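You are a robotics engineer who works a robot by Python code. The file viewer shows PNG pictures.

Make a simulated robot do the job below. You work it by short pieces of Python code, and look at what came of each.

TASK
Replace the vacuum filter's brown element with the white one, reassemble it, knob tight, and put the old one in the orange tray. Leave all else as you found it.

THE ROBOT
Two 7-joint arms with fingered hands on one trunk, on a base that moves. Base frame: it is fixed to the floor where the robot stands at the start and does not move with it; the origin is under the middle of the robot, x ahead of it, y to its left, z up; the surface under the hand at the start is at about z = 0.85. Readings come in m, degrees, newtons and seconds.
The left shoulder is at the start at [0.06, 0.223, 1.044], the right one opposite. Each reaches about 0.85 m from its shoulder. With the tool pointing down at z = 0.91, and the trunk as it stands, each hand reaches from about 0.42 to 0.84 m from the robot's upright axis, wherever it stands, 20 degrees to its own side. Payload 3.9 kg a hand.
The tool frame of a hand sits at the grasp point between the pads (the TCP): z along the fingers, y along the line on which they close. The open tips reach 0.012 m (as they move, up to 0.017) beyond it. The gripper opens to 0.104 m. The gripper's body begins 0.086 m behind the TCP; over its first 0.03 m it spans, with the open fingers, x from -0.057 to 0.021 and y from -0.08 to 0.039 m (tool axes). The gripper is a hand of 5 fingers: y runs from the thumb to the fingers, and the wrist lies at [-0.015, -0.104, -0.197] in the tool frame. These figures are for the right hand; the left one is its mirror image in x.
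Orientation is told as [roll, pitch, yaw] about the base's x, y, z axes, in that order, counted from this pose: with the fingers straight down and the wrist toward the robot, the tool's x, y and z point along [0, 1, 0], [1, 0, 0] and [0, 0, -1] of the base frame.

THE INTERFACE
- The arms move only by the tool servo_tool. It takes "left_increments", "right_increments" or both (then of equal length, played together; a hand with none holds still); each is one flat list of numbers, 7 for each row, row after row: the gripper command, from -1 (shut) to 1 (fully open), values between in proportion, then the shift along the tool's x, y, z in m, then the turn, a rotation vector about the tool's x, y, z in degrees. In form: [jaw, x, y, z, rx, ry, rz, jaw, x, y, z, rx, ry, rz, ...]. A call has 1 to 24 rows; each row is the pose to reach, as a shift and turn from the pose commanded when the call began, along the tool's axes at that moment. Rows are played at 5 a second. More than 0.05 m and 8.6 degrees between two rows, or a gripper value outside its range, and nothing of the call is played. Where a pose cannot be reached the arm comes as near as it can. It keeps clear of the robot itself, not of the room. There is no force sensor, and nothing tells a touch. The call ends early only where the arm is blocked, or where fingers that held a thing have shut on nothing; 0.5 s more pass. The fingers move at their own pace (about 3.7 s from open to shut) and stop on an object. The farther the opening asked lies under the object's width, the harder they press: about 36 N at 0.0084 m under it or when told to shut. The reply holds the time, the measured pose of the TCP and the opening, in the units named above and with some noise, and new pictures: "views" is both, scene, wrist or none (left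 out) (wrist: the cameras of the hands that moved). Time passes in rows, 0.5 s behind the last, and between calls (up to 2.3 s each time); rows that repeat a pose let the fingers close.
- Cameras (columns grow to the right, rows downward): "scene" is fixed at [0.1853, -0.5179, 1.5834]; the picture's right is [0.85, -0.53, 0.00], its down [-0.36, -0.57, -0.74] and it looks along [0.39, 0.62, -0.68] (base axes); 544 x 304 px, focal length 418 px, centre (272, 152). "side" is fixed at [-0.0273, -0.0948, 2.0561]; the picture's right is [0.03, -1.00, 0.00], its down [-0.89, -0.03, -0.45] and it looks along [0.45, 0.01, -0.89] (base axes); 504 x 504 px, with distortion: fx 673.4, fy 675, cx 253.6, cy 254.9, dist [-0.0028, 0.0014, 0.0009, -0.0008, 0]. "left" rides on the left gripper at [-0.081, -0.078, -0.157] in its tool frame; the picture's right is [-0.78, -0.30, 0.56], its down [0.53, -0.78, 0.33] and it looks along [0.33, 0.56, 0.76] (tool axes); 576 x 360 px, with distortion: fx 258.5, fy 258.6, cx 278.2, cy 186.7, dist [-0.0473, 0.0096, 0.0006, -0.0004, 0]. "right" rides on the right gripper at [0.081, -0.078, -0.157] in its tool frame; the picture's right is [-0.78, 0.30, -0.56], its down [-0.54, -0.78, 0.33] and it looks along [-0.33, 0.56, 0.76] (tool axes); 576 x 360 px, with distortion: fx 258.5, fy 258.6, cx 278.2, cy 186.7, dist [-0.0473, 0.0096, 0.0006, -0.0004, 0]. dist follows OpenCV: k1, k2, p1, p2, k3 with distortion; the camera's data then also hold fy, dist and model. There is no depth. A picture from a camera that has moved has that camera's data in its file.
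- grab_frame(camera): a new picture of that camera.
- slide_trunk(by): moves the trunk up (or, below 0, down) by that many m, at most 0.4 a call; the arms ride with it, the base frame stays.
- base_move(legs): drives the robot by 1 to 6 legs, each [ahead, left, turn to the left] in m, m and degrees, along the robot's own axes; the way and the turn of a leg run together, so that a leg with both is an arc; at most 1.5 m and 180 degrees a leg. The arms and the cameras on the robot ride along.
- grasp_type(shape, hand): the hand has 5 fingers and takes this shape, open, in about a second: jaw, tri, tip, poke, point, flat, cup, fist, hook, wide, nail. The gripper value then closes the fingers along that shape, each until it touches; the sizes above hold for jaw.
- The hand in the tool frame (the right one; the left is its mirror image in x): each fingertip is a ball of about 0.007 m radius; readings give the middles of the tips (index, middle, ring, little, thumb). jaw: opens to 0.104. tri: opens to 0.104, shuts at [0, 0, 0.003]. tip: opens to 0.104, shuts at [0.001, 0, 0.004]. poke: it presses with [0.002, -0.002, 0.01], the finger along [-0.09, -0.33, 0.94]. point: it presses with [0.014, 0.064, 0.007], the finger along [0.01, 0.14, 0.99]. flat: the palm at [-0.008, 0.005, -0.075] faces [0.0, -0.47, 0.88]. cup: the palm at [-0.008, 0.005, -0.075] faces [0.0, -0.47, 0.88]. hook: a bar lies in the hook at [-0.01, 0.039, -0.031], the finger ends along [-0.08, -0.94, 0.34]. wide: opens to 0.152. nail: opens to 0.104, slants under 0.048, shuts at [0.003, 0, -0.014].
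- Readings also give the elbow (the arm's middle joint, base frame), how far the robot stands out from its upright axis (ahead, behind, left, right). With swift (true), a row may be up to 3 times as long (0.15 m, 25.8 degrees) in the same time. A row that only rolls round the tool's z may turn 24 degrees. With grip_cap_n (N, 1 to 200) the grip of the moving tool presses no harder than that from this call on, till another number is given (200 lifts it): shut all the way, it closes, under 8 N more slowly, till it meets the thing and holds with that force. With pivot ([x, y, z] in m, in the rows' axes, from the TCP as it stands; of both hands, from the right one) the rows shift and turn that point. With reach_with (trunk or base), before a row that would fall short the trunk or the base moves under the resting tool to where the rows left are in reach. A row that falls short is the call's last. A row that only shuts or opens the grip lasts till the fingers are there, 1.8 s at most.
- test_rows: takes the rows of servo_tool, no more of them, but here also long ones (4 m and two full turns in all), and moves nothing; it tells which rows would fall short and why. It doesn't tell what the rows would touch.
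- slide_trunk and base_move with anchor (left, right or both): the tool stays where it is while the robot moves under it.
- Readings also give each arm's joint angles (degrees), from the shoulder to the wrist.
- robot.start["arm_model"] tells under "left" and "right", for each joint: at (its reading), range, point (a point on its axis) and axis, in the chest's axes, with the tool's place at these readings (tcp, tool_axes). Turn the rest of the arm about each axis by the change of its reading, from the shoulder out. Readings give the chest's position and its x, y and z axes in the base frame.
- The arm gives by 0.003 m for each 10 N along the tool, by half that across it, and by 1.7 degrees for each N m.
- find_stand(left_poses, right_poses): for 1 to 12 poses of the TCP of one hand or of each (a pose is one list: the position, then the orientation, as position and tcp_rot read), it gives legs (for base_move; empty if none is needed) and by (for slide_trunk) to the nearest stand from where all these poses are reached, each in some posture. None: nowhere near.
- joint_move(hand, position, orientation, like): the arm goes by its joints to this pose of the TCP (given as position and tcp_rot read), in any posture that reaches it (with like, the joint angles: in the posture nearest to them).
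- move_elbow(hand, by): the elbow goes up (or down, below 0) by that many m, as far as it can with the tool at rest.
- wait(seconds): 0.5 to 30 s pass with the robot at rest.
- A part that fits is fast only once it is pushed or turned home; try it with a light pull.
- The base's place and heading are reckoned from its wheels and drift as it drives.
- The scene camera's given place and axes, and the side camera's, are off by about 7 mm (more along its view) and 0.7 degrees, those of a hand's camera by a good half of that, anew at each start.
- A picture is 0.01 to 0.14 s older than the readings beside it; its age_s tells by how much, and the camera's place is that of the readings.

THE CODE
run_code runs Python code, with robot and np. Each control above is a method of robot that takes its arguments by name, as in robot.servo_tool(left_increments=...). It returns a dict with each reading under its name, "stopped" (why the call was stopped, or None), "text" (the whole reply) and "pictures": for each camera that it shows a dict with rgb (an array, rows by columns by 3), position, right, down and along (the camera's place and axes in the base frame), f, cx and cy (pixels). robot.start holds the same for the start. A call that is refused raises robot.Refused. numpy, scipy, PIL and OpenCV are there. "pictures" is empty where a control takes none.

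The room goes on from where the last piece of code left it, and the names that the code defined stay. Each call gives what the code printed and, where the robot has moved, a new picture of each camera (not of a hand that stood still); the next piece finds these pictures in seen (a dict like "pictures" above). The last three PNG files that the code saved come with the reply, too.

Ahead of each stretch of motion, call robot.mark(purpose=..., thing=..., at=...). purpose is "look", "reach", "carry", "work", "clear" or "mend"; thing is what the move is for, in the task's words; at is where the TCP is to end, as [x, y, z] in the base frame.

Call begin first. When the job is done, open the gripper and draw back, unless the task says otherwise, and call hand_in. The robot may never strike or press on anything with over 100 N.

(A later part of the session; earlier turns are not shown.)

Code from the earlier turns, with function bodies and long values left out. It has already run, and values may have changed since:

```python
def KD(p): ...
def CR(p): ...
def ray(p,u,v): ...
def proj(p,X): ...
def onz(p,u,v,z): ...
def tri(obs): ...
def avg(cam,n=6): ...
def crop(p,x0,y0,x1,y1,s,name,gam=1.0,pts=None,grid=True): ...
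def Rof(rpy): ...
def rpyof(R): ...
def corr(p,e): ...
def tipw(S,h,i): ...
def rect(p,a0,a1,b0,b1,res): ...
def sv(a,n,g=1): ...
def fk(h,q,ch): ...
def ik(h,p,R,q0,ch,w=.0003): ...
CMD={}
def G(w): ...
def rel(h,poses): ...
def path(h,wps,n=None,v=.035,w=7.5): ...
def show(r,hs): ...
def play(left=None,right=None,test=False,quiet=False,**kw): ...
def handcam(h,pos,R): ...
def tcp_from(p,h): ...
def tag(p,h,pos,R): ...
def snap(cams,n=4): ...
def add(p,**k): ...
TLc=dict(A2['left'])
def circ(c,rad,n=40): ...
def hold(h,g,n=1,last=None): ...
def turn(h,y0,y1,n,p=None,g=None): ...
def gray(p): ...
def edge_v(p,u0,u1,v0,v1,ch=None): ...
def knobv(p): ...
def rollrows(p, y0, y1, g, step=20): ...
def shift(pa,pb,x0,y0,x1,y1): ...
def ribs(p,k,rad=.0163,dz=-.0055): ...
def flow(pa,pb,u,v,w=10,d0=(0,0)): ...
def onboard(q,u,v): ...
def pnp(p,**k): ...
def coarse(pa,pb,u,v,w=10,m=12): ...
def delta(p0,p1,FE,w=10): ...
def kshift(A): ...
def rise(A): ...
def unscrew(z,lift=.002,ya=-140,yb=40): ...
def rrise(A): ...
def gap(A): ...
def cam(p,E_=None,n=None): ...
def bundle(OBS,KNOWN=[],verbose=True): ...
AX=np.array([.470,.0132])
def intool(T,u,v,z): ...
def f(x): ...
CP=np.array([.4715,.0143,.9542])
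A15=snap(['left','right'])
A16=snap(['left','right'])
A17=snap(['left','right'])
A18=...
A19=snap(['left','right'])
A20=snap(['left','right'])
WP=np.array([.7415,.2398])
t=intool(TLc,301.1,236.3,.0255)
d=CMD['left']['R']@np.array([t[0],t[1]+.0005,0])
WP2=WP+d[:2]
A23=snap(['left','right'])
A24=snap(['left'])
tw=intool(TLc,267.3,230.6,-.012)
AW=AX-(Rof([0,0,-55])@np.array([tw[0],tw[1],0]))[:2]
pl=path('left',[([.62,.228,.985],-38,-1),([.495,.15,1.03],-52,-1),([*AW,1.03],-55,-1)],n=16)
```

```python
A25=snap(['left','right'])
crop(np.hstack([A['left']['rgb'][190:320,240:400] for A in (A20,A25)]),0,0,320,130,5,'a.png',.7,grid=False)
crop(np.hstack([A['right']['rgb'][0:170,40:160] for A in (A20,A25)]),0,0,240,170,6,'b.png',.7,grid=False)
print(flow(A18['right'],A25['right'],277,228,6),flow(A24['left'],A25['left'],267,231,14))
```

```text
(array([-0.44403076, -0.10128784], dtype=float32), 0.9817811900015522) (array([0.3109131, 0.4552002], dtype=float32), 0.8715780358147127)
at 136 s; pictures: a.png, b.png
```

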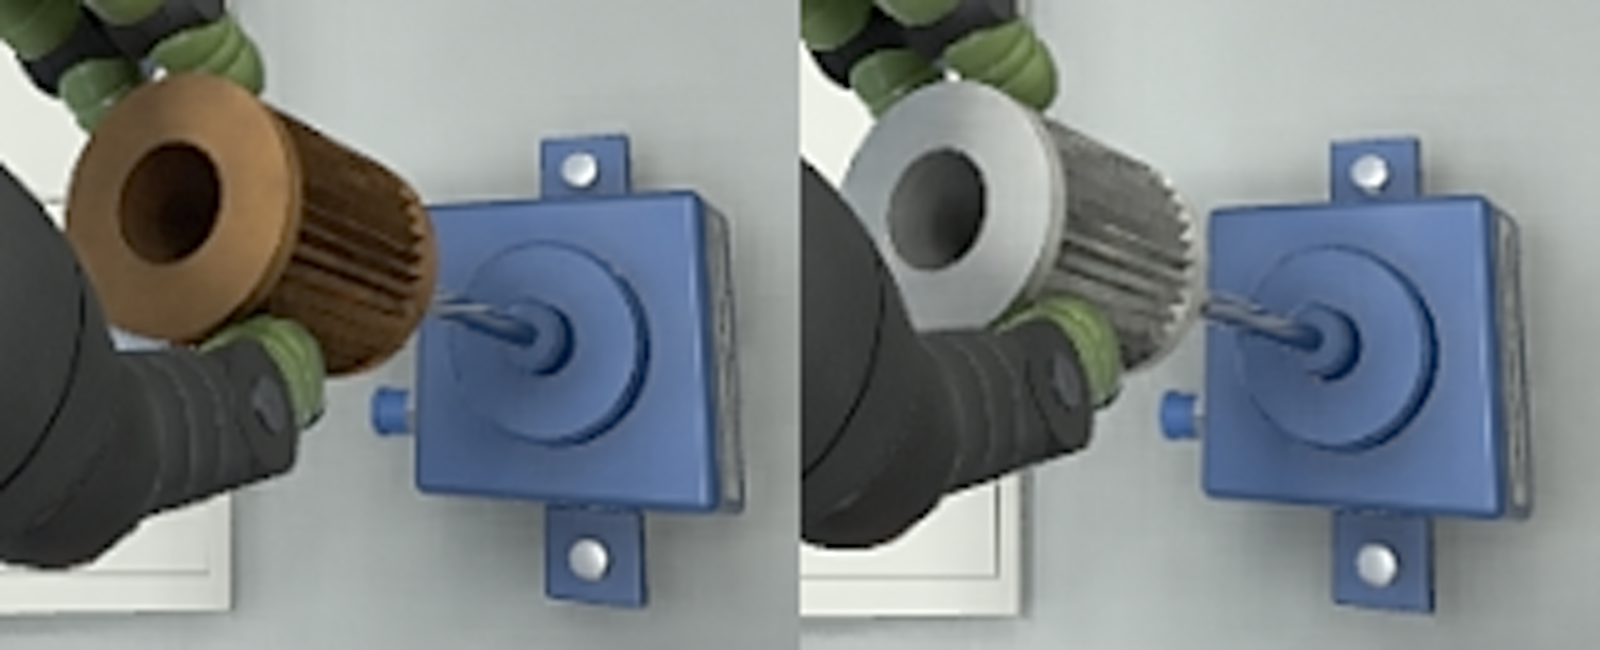

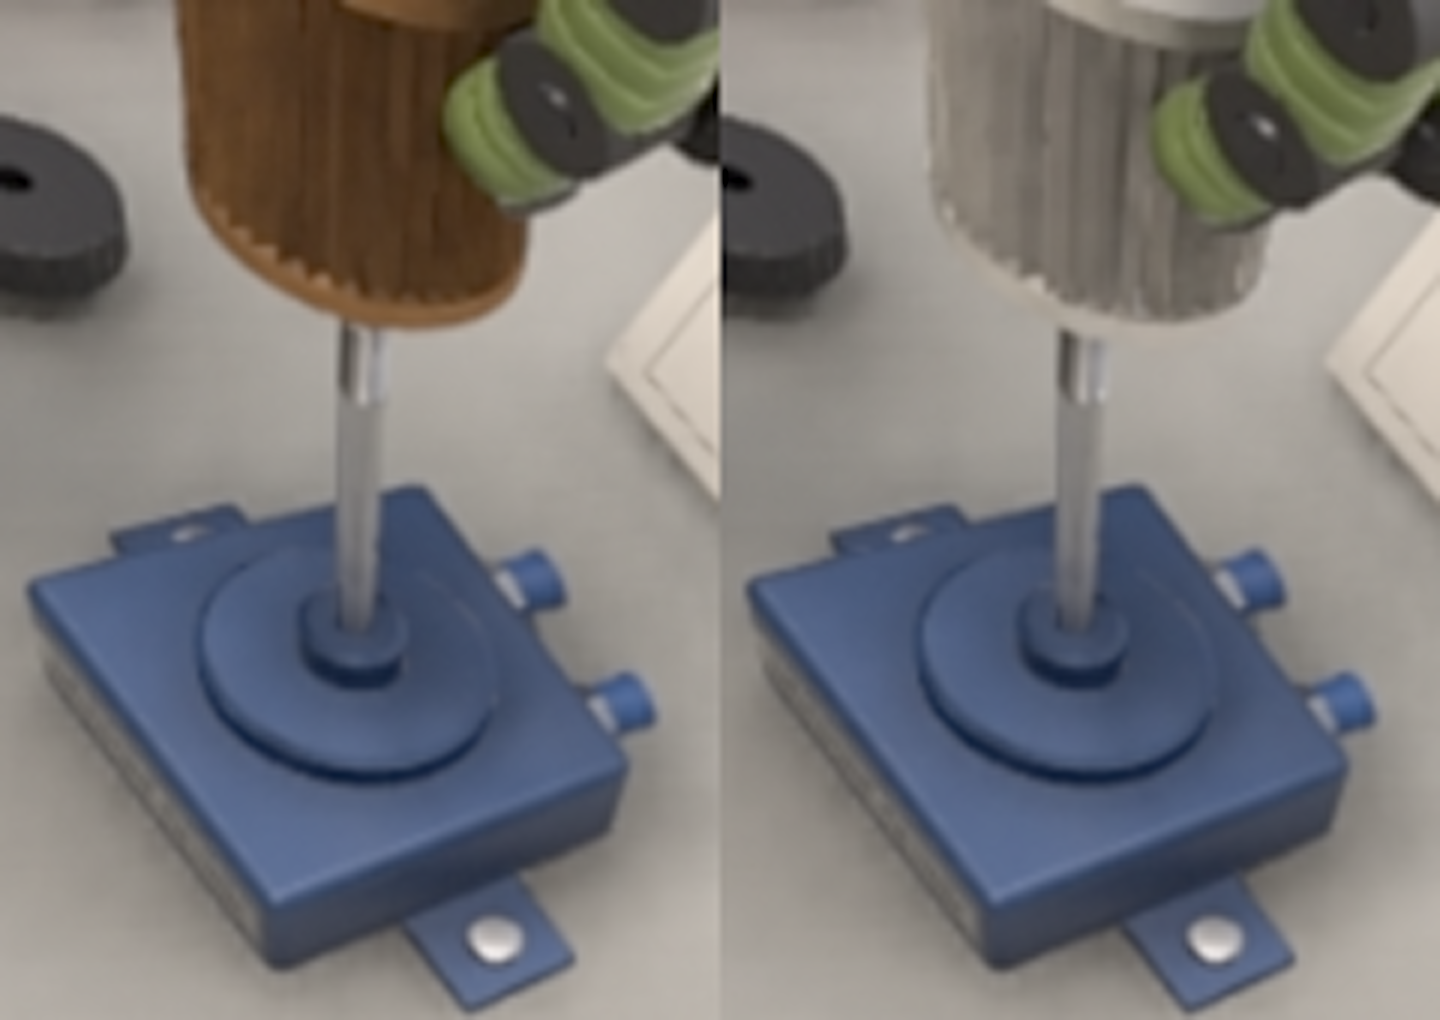

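```python
AW=AW+np.array([-.0006,0])
r=play([(np.array([*AW,z]),Rof([0,0,-55]),-1) for z in (1.024,1.014,1.002,.987,.971,.957,.947,.941)])
A26=snap(['left','right'])
crop(np.hstack([A['left']['rgb'][185:320,230:370] for A in (A19,A26)]),0,0,280,135,5,'a.png',.7,grid=False)
crop(np.hstack([A['right']['rgb'][40:140,60:140] for A in (A18,A26)]),0,0,160,100,9,'b.png',.7,grid=False)
crop(A26['left'],230,185,375,325,7,'c.png',.7)
```

```text
t 138.3 stopped None chest [0.0243, -0.0015, 1.0508] base [-0.0023, -0.0004, -0.1]
left [0.4656, 0.0131, 0.9425] [0.0, 0.1, -54.8] open 0.0285 err mm [-0.6  1.   1.5] deg [0.08 0.06 0.2 ] q [129.4, 33.7, -106.5, 111.9, 97.7, -47.2, 24.9]
   tips [[-0.0085, 0.0205, 0.0043], [0.0081, 0.024, 0.004], [0.0244, -0.0036, -0.0661], [0.0368, -0.0061, -0.0706], [0.0006, -0.0221, 0.0036]]
at 138 s; pictures: scene, left, side, a.png, b.png, c.png
```

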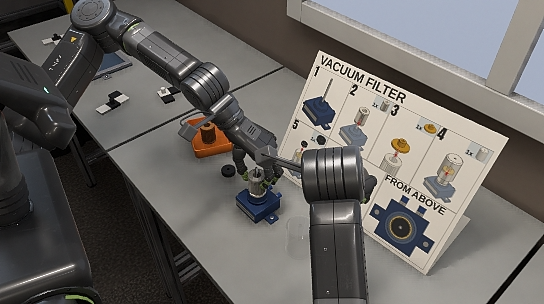

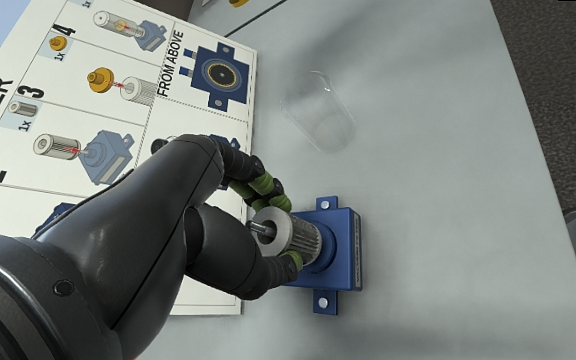

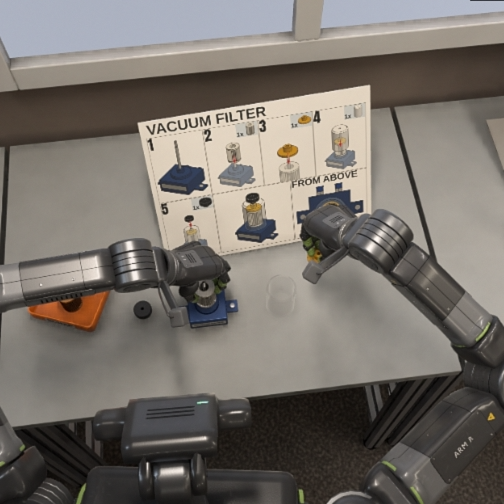

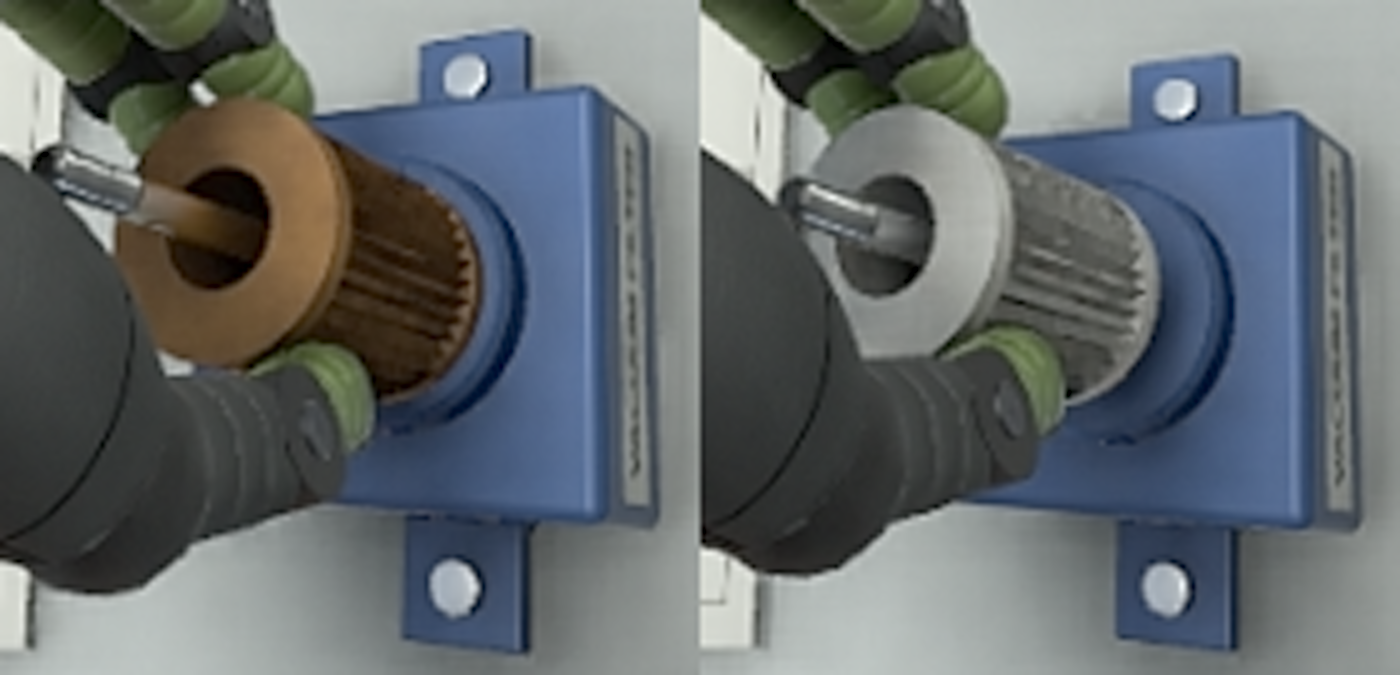

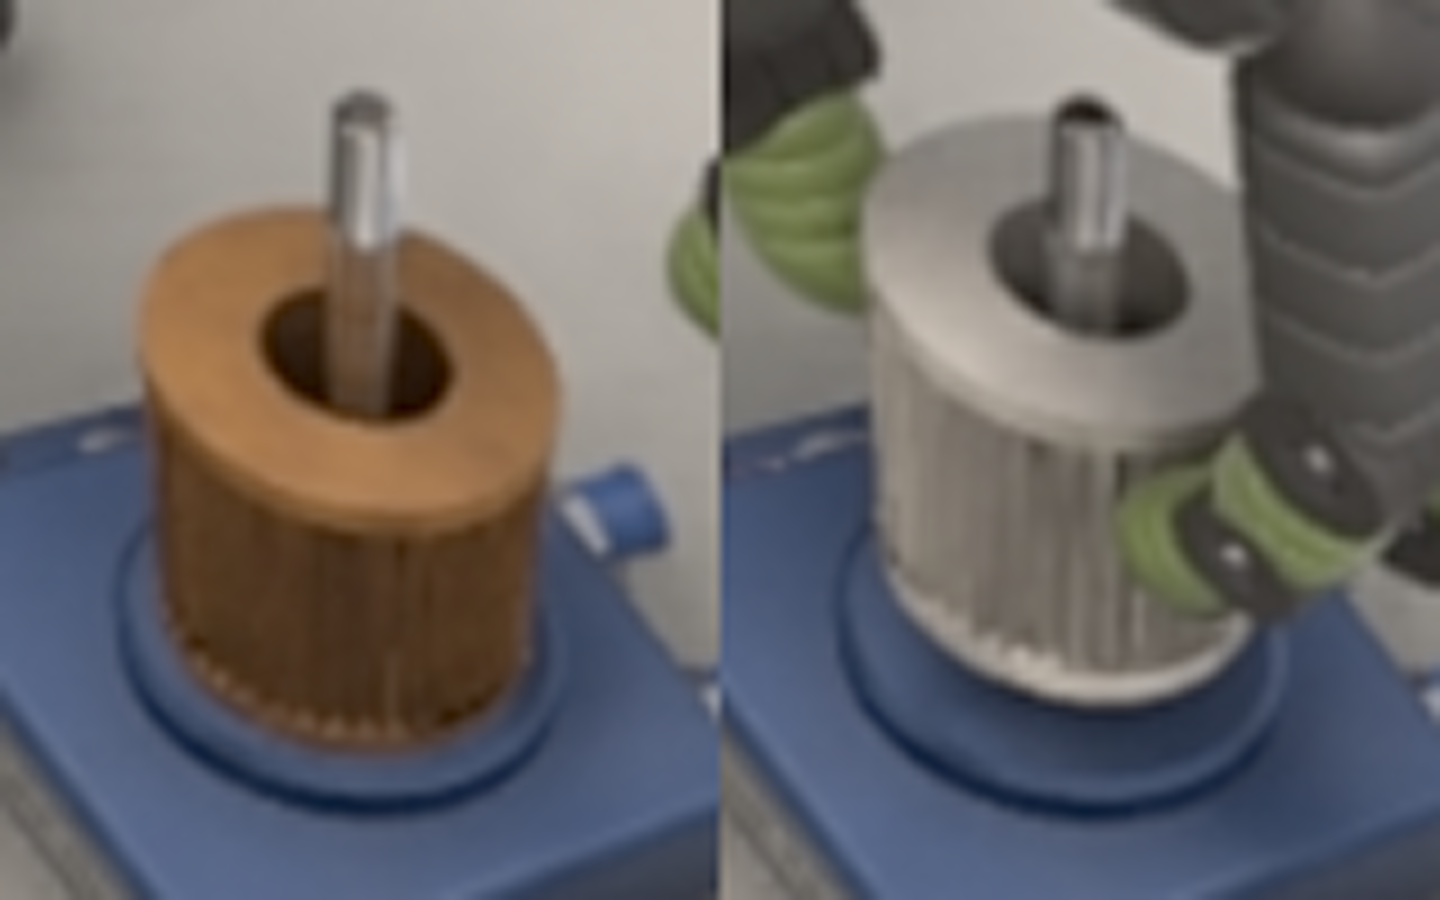

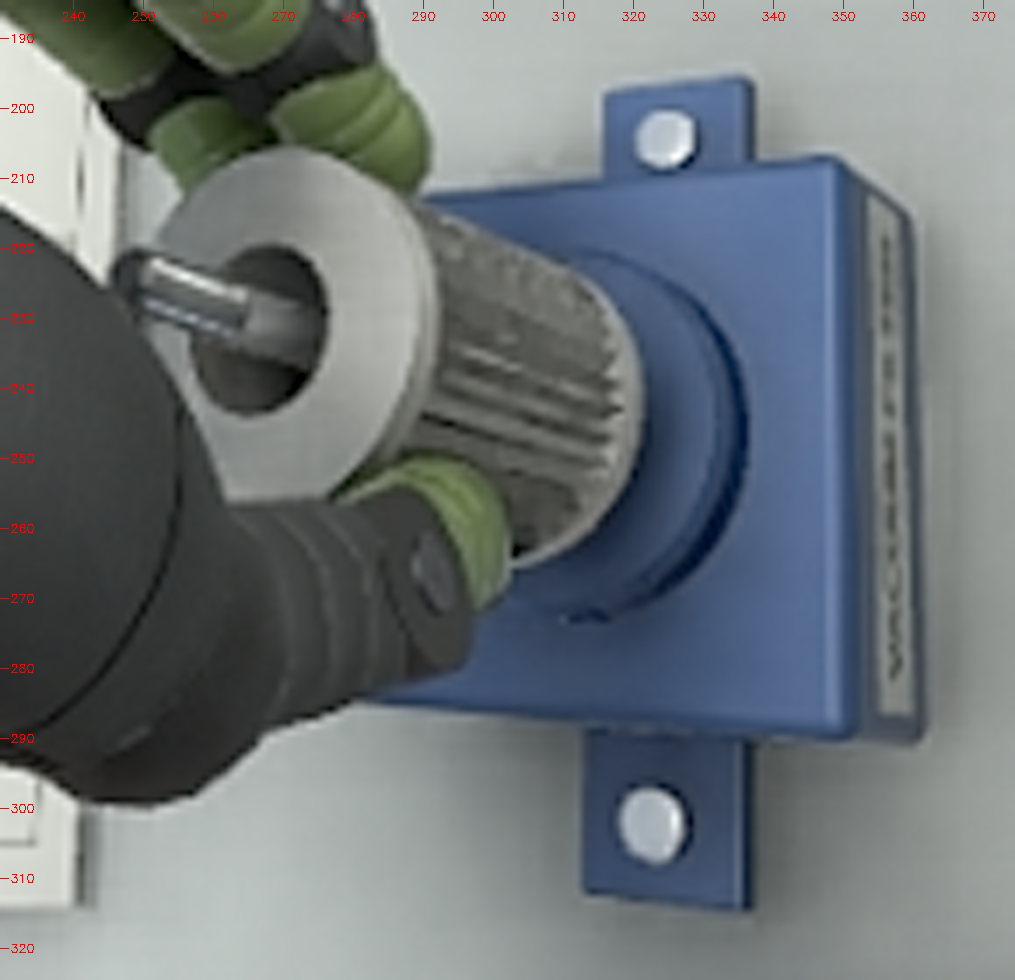

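```python
AW=AW+np.array([-.0004,-.0009])
r=play([(np.array([*AW,z]),Rof([0,0,-55]),-1) for z in (.939,.936,.932,.928,.9252)])
A27=snap(['left','right'])
crop(np.hstack([A['left']['rgb'][185:320,230:370] for A in (A19,A27)]),0,0,280,135,5,'a.png',.7,grid=False)
crop(np.hstack([A['right']['rgb'][40:140,60:140] for A in (A18,A27)]),0,0,160,100,9,'b.png',.7,grid=False)
```

```text
t 139.5 stopped None chest [0.0229, -0.0009, 1.0503] base [-0.0023, -0.0004, -0.1]
left [0.4648, 0.0111, 0.9294] [0.1, -0.1, -55.0] open 0.0291 err mm [-1.  -0.1  4.2] deg [-0.02 -0.14  0.  ] q [128.9, 33.4, -108.4, 112.8, 95.4, -45.1, 26.5]
   tips [[-0.0085, 0.0205, 0.0043], [0.0093, 0.0234, 0.0045], [0.0244, -0.0036, -0.0661], [0.0368, -0.0061, -0.0706], [-0.0012, -0.0222, 0.0027]]
at 140 s; pictures: scene, left, side, a.png, b.png
```

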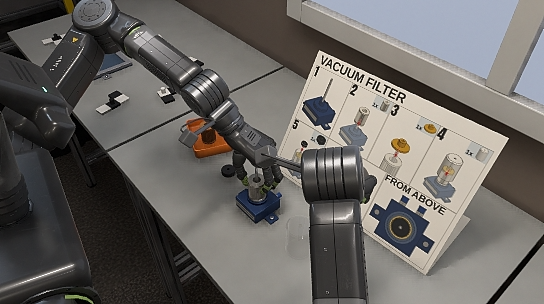

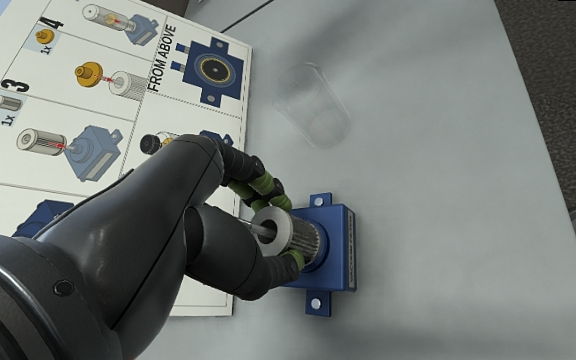

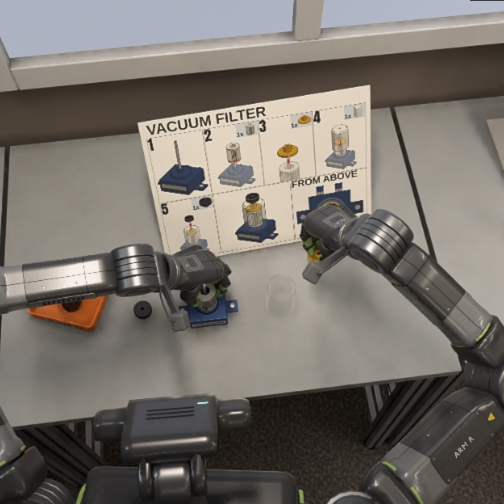

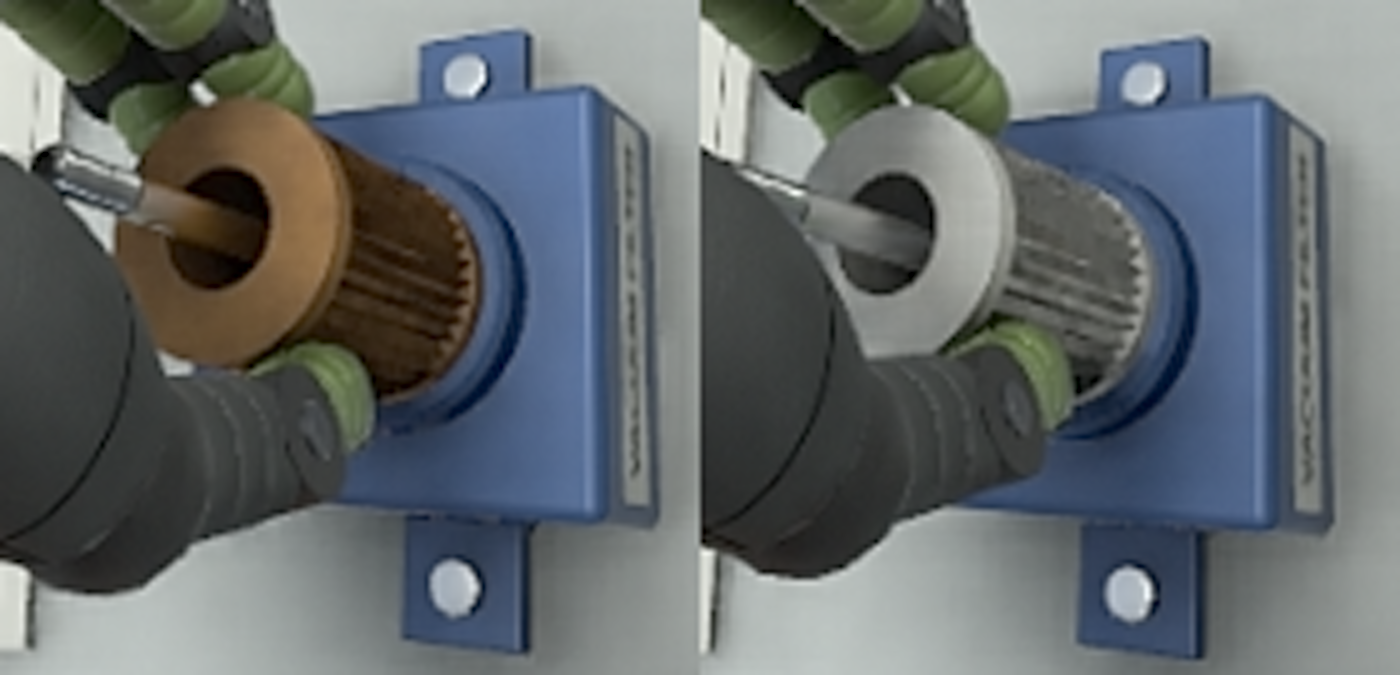

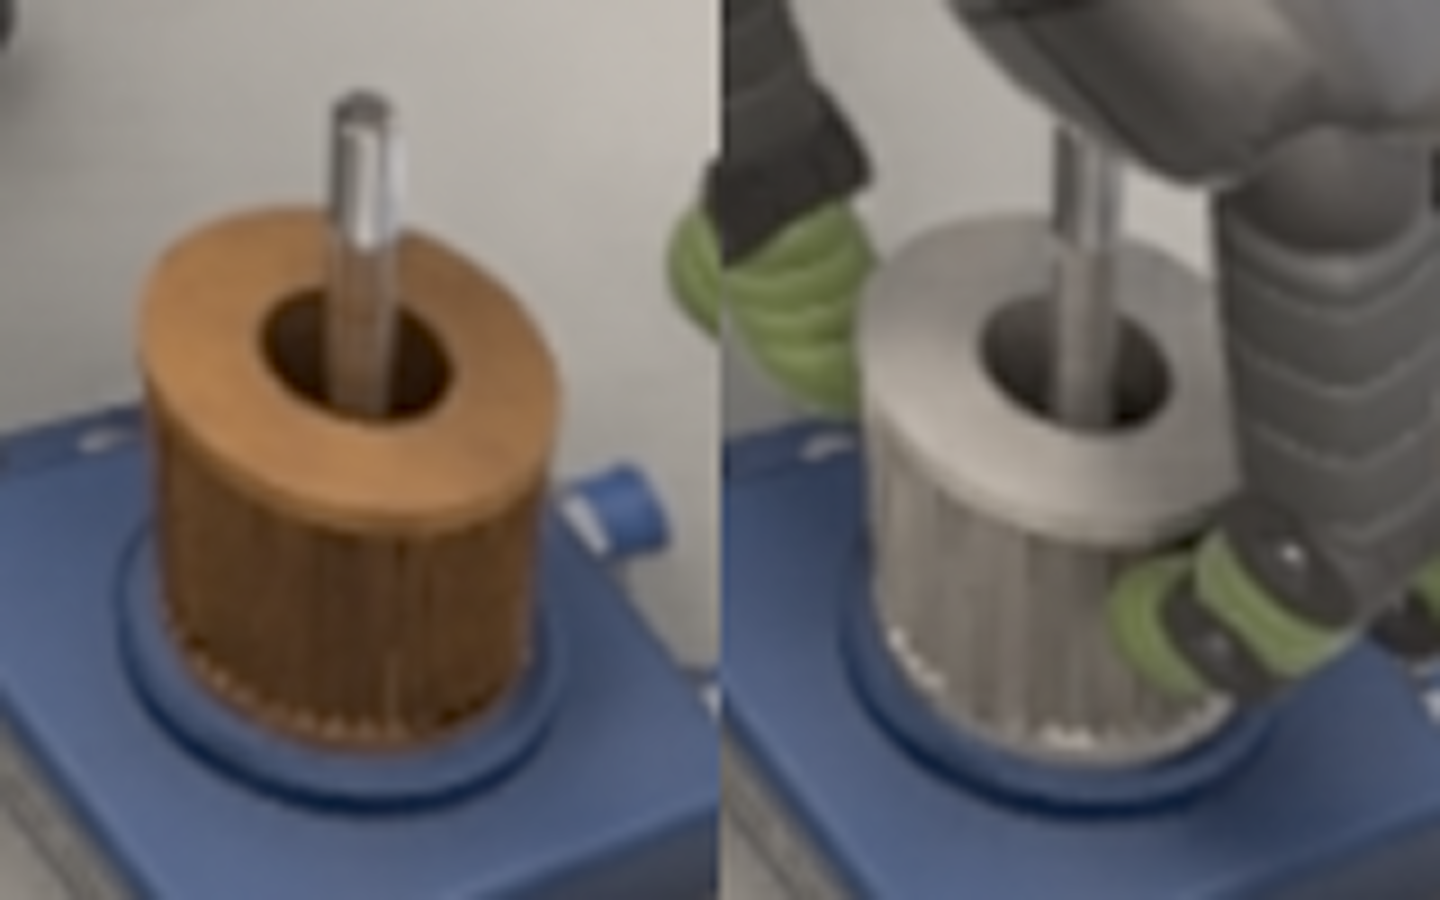

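```python
robot.mark(purpose='clear',thing='white element',at=[*map(float,AW),.995])
r=play(hold('left',G(.056))+[(np.array([*AW,z]),Rof([0,0,-55]),G(.056)) for z in (.934,.952,.974,.995)],quiet=True)
robot.mark(purpose='carry',thing='yellow cap',at=[*map(float,CP)])
pl=path('left',[([.474,.07,1.005],-55,G(.056)),([.49,.185,.985],-55,G(.056))],n=9); pl+=[pl[-1]]*4
pr=hold('right',-1,2)+path('right',[([.48,-.035,1.014],26,-1),(CP+[0,0,.046],25,-1)],n=11)
r=play(pl,pr)
```

```text
t 145.8 stopped None chest [0.0229, 0.0006, 1.0506] base [-0.0023, -0.0004, -0.1]
left [0.4874, 0.1846, 0.9882] [0.0, -0.1, -54.8] open 0.0562 err mm [-2.6 -0.4  3.2] deg [-0.08 -0.06  0.2 ] q [130.2, 57.9, -101.9, 106.9, 113.2, -61.7, -6.8]
   tips [[-0.0085, 0.0345, 0.0041], [0.0093, 0.0345, 0.0037], [0.0255, -0.0073, -0.0562], [0.0371, -0.0081, -0.0626], [-0.0005, -0.036, 0.0031]]
right [0.4692, 0.0119, 1.0018] [0.1, 0.1, 25.2] open 0.0105 err mm [-2.3 -2.4  1.6] deg [0.05 0.13 0.2 ] q [106.0, 21.6, -66.7, 109.5, -109.1, 94.2, -121.2]
   tips [[0.0084, 0.0102, 0.0028], [-0.0089, 0.0111, 0.0029], [-0.0257, -0.0048, -0.0665], [-0.0371, -0.0057, -0.0694], [0.0015, -0.0107, 0.0023]]
at 146 s; pictures: scene, right, left, side
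```

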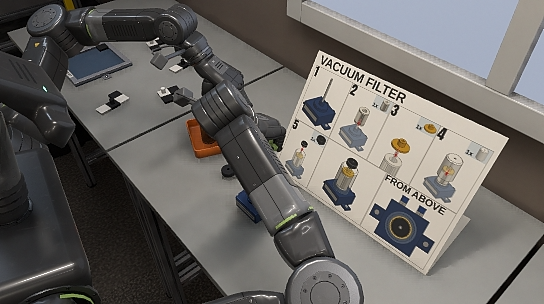

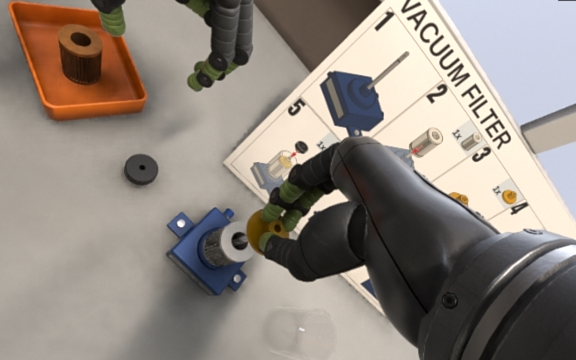

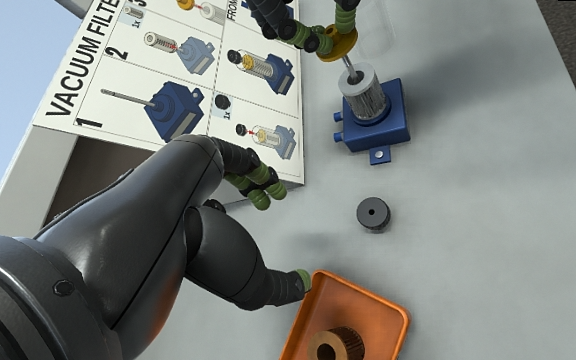

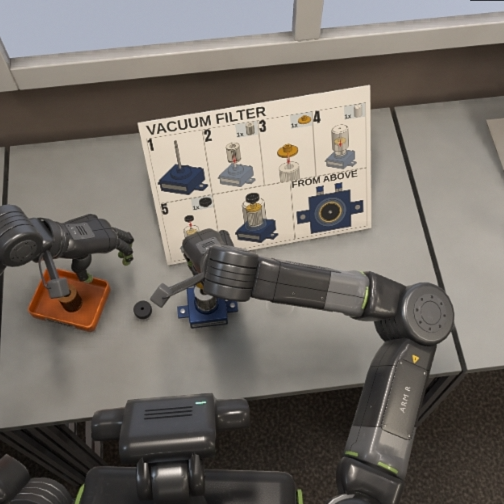

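```python
A28=snap(['left','right'],6)
crop(np.hstack([A['right']['rgb'][190:300,190:300] for A in (A17,A28)]),0,0,220,110,7,'a.png',.7,grid=False)
crop(np.hstack([A['left']['rgb'][10:130,305:395] for A in (A17,A28)]),0,0,180,120,8,'b.png',.7,grid=False)
for u,v in [(181,224),(237,278),(172,251),(142,168),(225,163),(277,227)]: print('R',u,v,flow(A17['right'],A28['right'],u,v,6))
for u,v in [(379,153),(337,136),(398,79),(371,211),(330,31)]: print('L',u,v,flow(A17['left'],A28['left'],u,v,5,coarse(A17['left'],A28['left'],u,v,5,5)))
```

```text
R 181 224 (array([-0.87138367, -0.7962494 ], dtype=float32), 0.9985745576058617)
R 237 278 (array([-0.8025818, -0.6945801], dtype=float32), 0.9919343015556519)
R 172 251 (array([-0.9507141 , -0.78163147], dtype=float32), 0.9883022644948857)
R 142 168 (array([-0.7376251, -0.8204346], dtype=float32), 0.9988241641475086)
R 225 163 (array([-0.25668335, -0.46818542], dtype=float32), 0.9899393867138827)
R 277 227 (array([-0.34017944,  0.22096252], dtype=float32), 0.9672338237817564)
L 379 153 (array([-0.2381897 ,  0.45066833], dtype=float32), 0.9898590224491478)
L 337 136 (array([-0.4423523 ,  0.14833069], dtype=float32), 0.9851067020861145)
L 398 79 (array([-0.1326294 ,  0.20734406], dtype=float32), 0.9977996328879698)
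L 371 211 (array([-0.49313354,  0.82307434], dtype=float32), 0.9984411619222842)
L 330 31 (array([-0.5420532, -0.5983105], dtype=float32), 0.9864457953392132)
at 146 s; pictures: a.png, b.png
```

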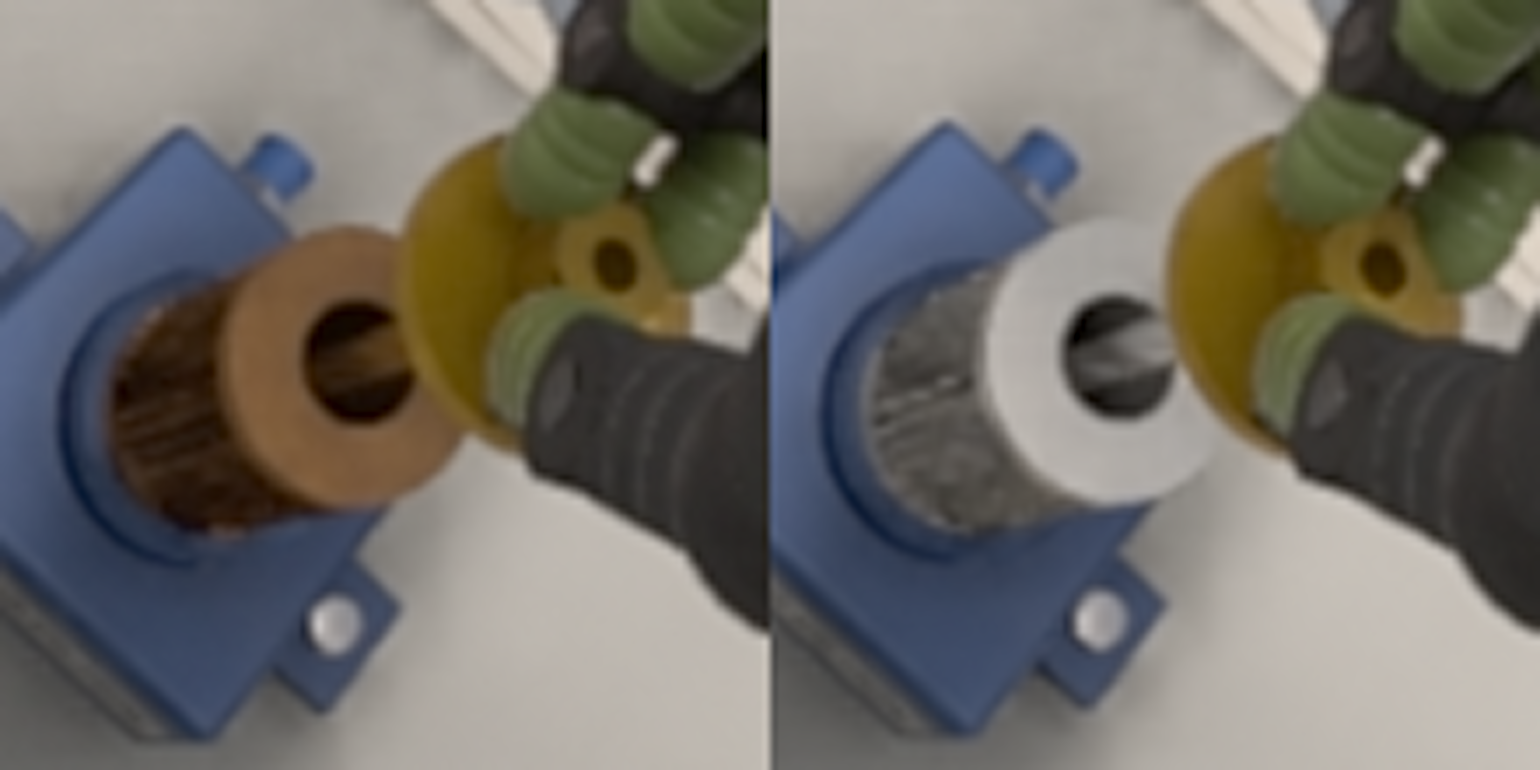

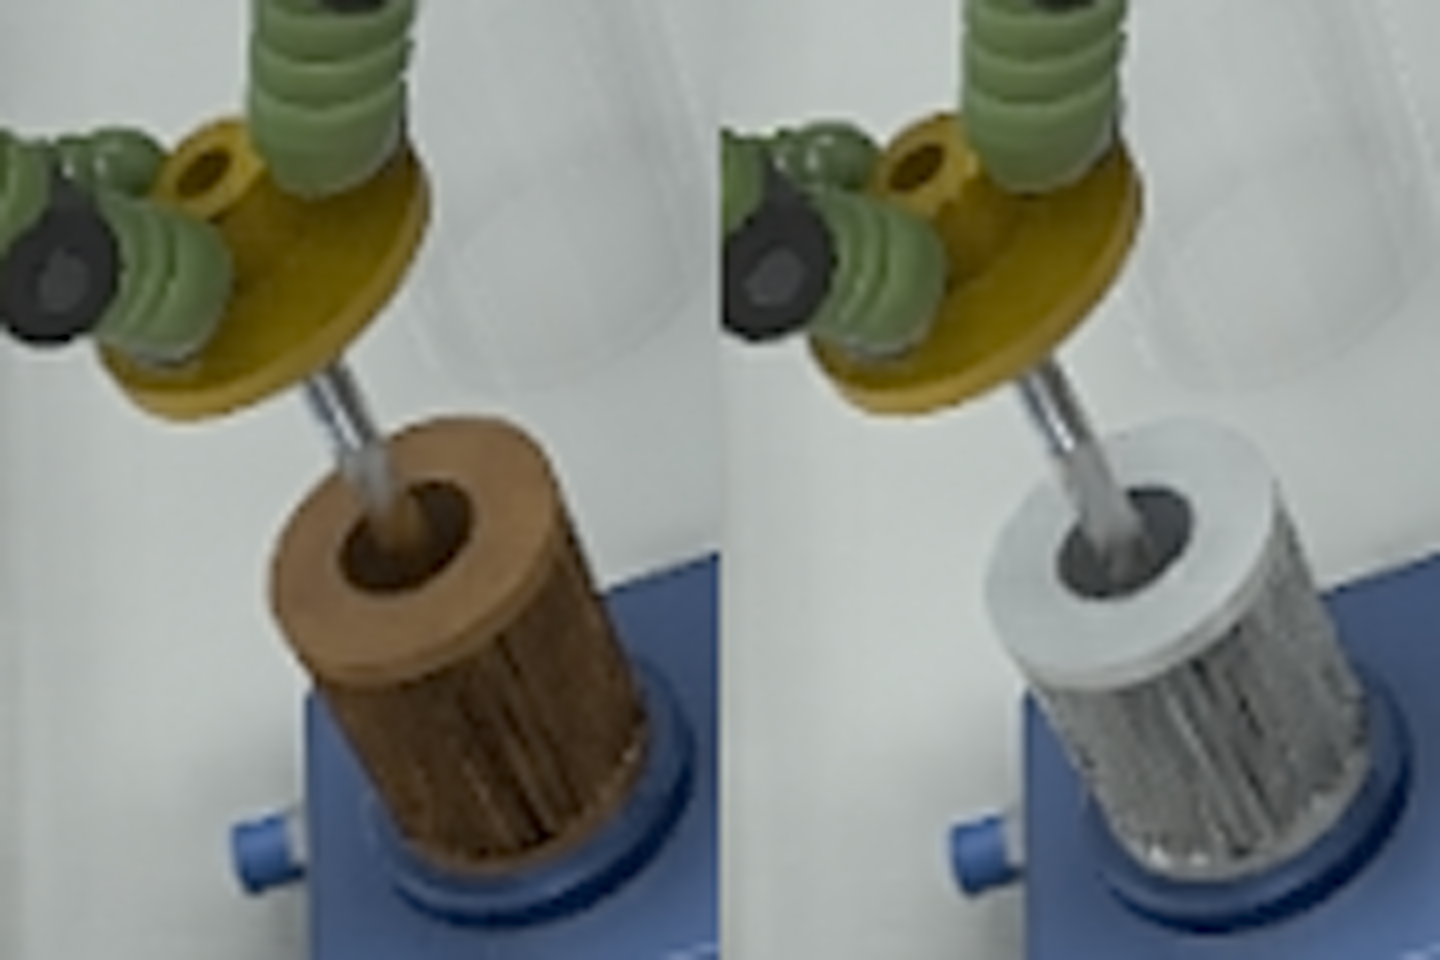

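```python
CP2=CP+[-.0002,.0008,0]
r=play(right=[(CP2+[0,0,z],Rof([0,0,25]),-1) for z in (.043,.040,.037,.034,.031,.028)])
A29=snap(['left','right'])
crop(np.hstack([A['right']['rgb'][190:300,190:300] for A in (A28,A29)]),0,0,220,110,7,'a.png',.7,grid=False)
crop(np.hstack([A['left']['rgb'][10:130,305:395] for A in (A16,A29)]),0,0,180,120,8,'b.png',.7,grid=False)
```

```text
t 147.5 stopped None chest [0.0228, 0.0006, 1.0506] base [-0.0023, -0.0004, -0.1]
right [0.4693, 0.0136, 0.9835] [0.1, 0.2, 25.2] open 0.0107 err mm [-2.  -1.5  1.3] deg [0.01 0.22 0.2 ] q [104.3, 22.0, -68.1, 111.1, -111.0, 93.1, -120.1]
   tips [[0.0081, 0.009, 0.0026], [-0.0089, 0.0111, 0.0029], [-0.0257, -0.0048, -0.0665], [-0.0371, -0.0057, -0.0694], [0.0009, -0.0117, 0.0025]]
at 148 s; pictures: scene, right, side, a.png, b.png
```

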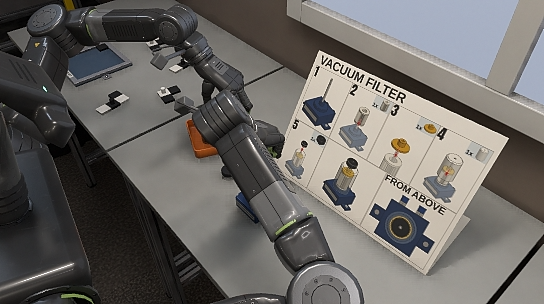

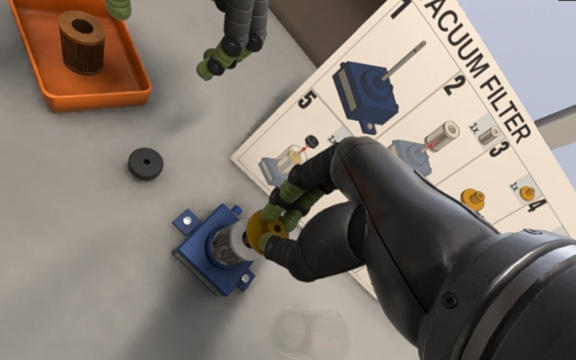

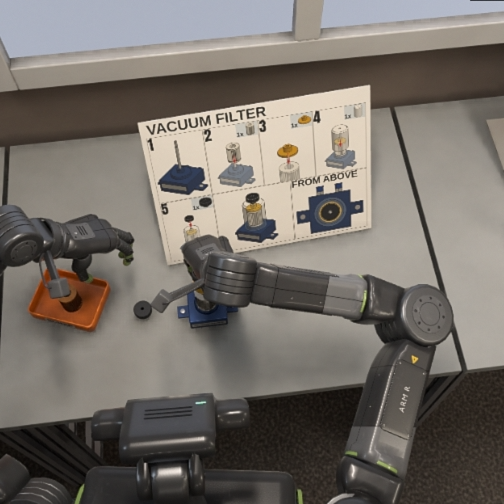

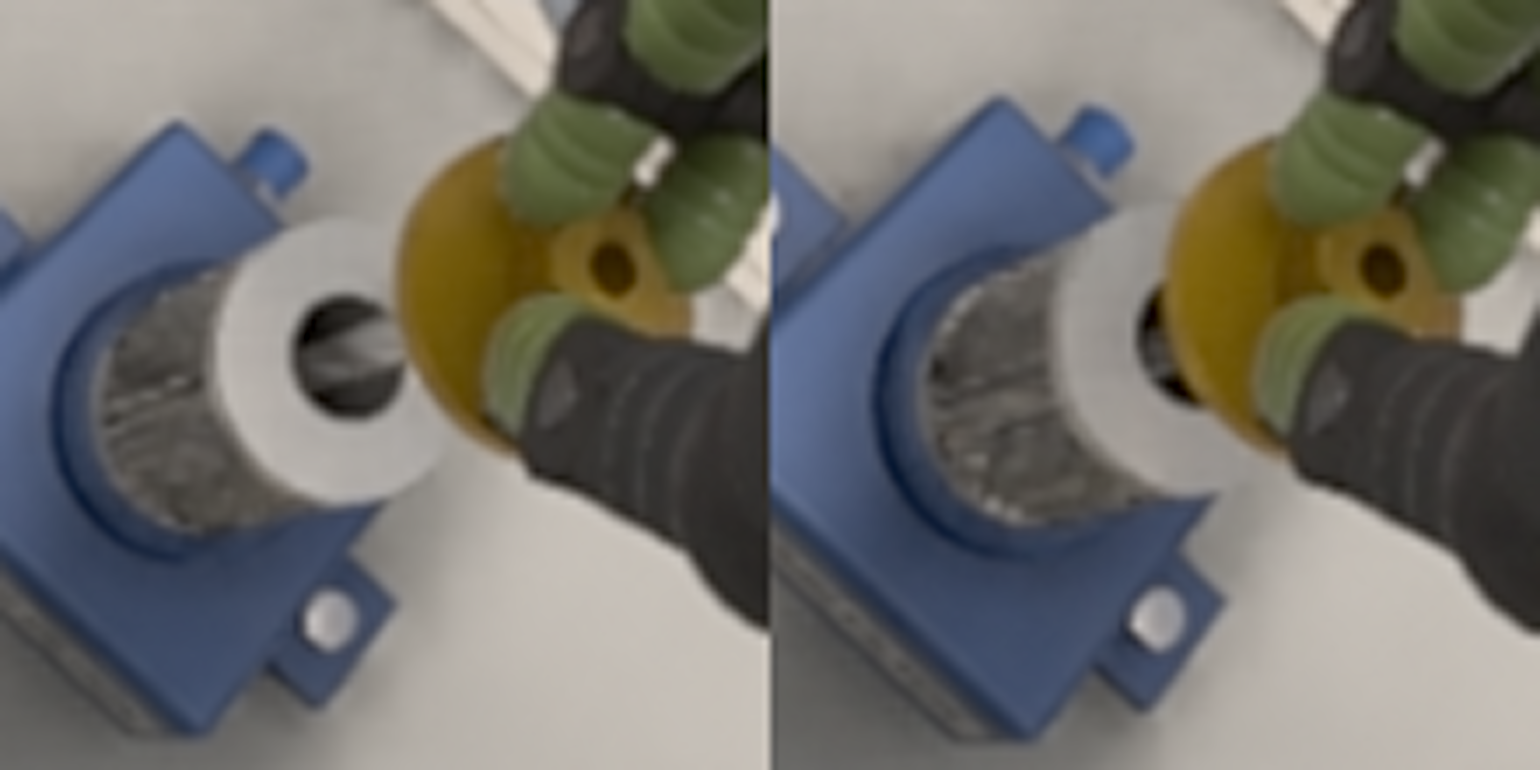

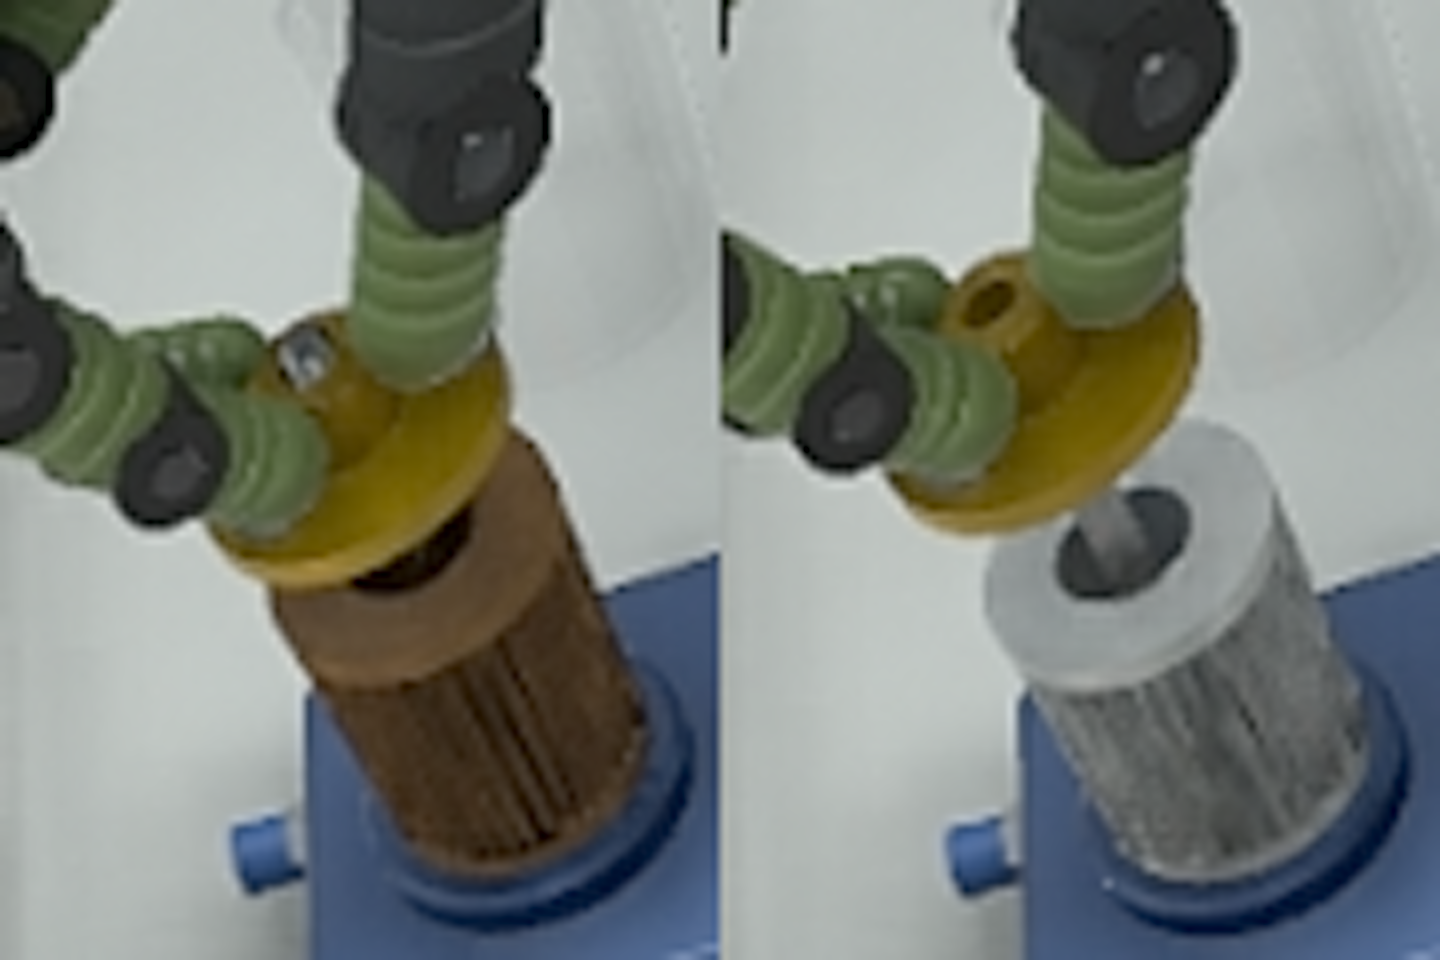

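```python
r=play(right=[(CP2+[-.0003,0,z],Rof([0,0,25]),-1) for z in (.025,.020,.014,.008,.003,-.0015)])
A30=snap(['left','right'])
crop(np.hstack([A['right']['rgb'][190:300,200:310] for A in (A15,A30)]),0,0,220,110,7,'a.png',.7,grid=False)
crop(np.hstack([A['left']['rgb'][10:130,305:395] for A in (A15,A30)]),0,0,180,120,8,'b.png',.7,grid=False)
```

```text
t 149.0 stopped None chest [0.0223, 0.001, 1.0512] base [-0.0023, -0.0004, -0.1]
right [0.4686, 0.014, 0.9561] [0.1, 0.0, 25.2] open 0.0111 err mm [-2.4 -1.1  3.4] deg [0.09 0.04 0.2 ] q [101.5, 22.8, -70.3, 113.1, -114.3, 91.1, -118.9]
   tips [[0.0081, 0.009, 0.0026], [-0.0089, 0.0111, 0.0029], [-0.0257, -0.0048, -0.0665], [-0.0371, -0.0057, -0.0694], [0.0009, -0.0117, 0.0025]]
at 149 s; pictures: scene, right, side, a.png, b.png
```

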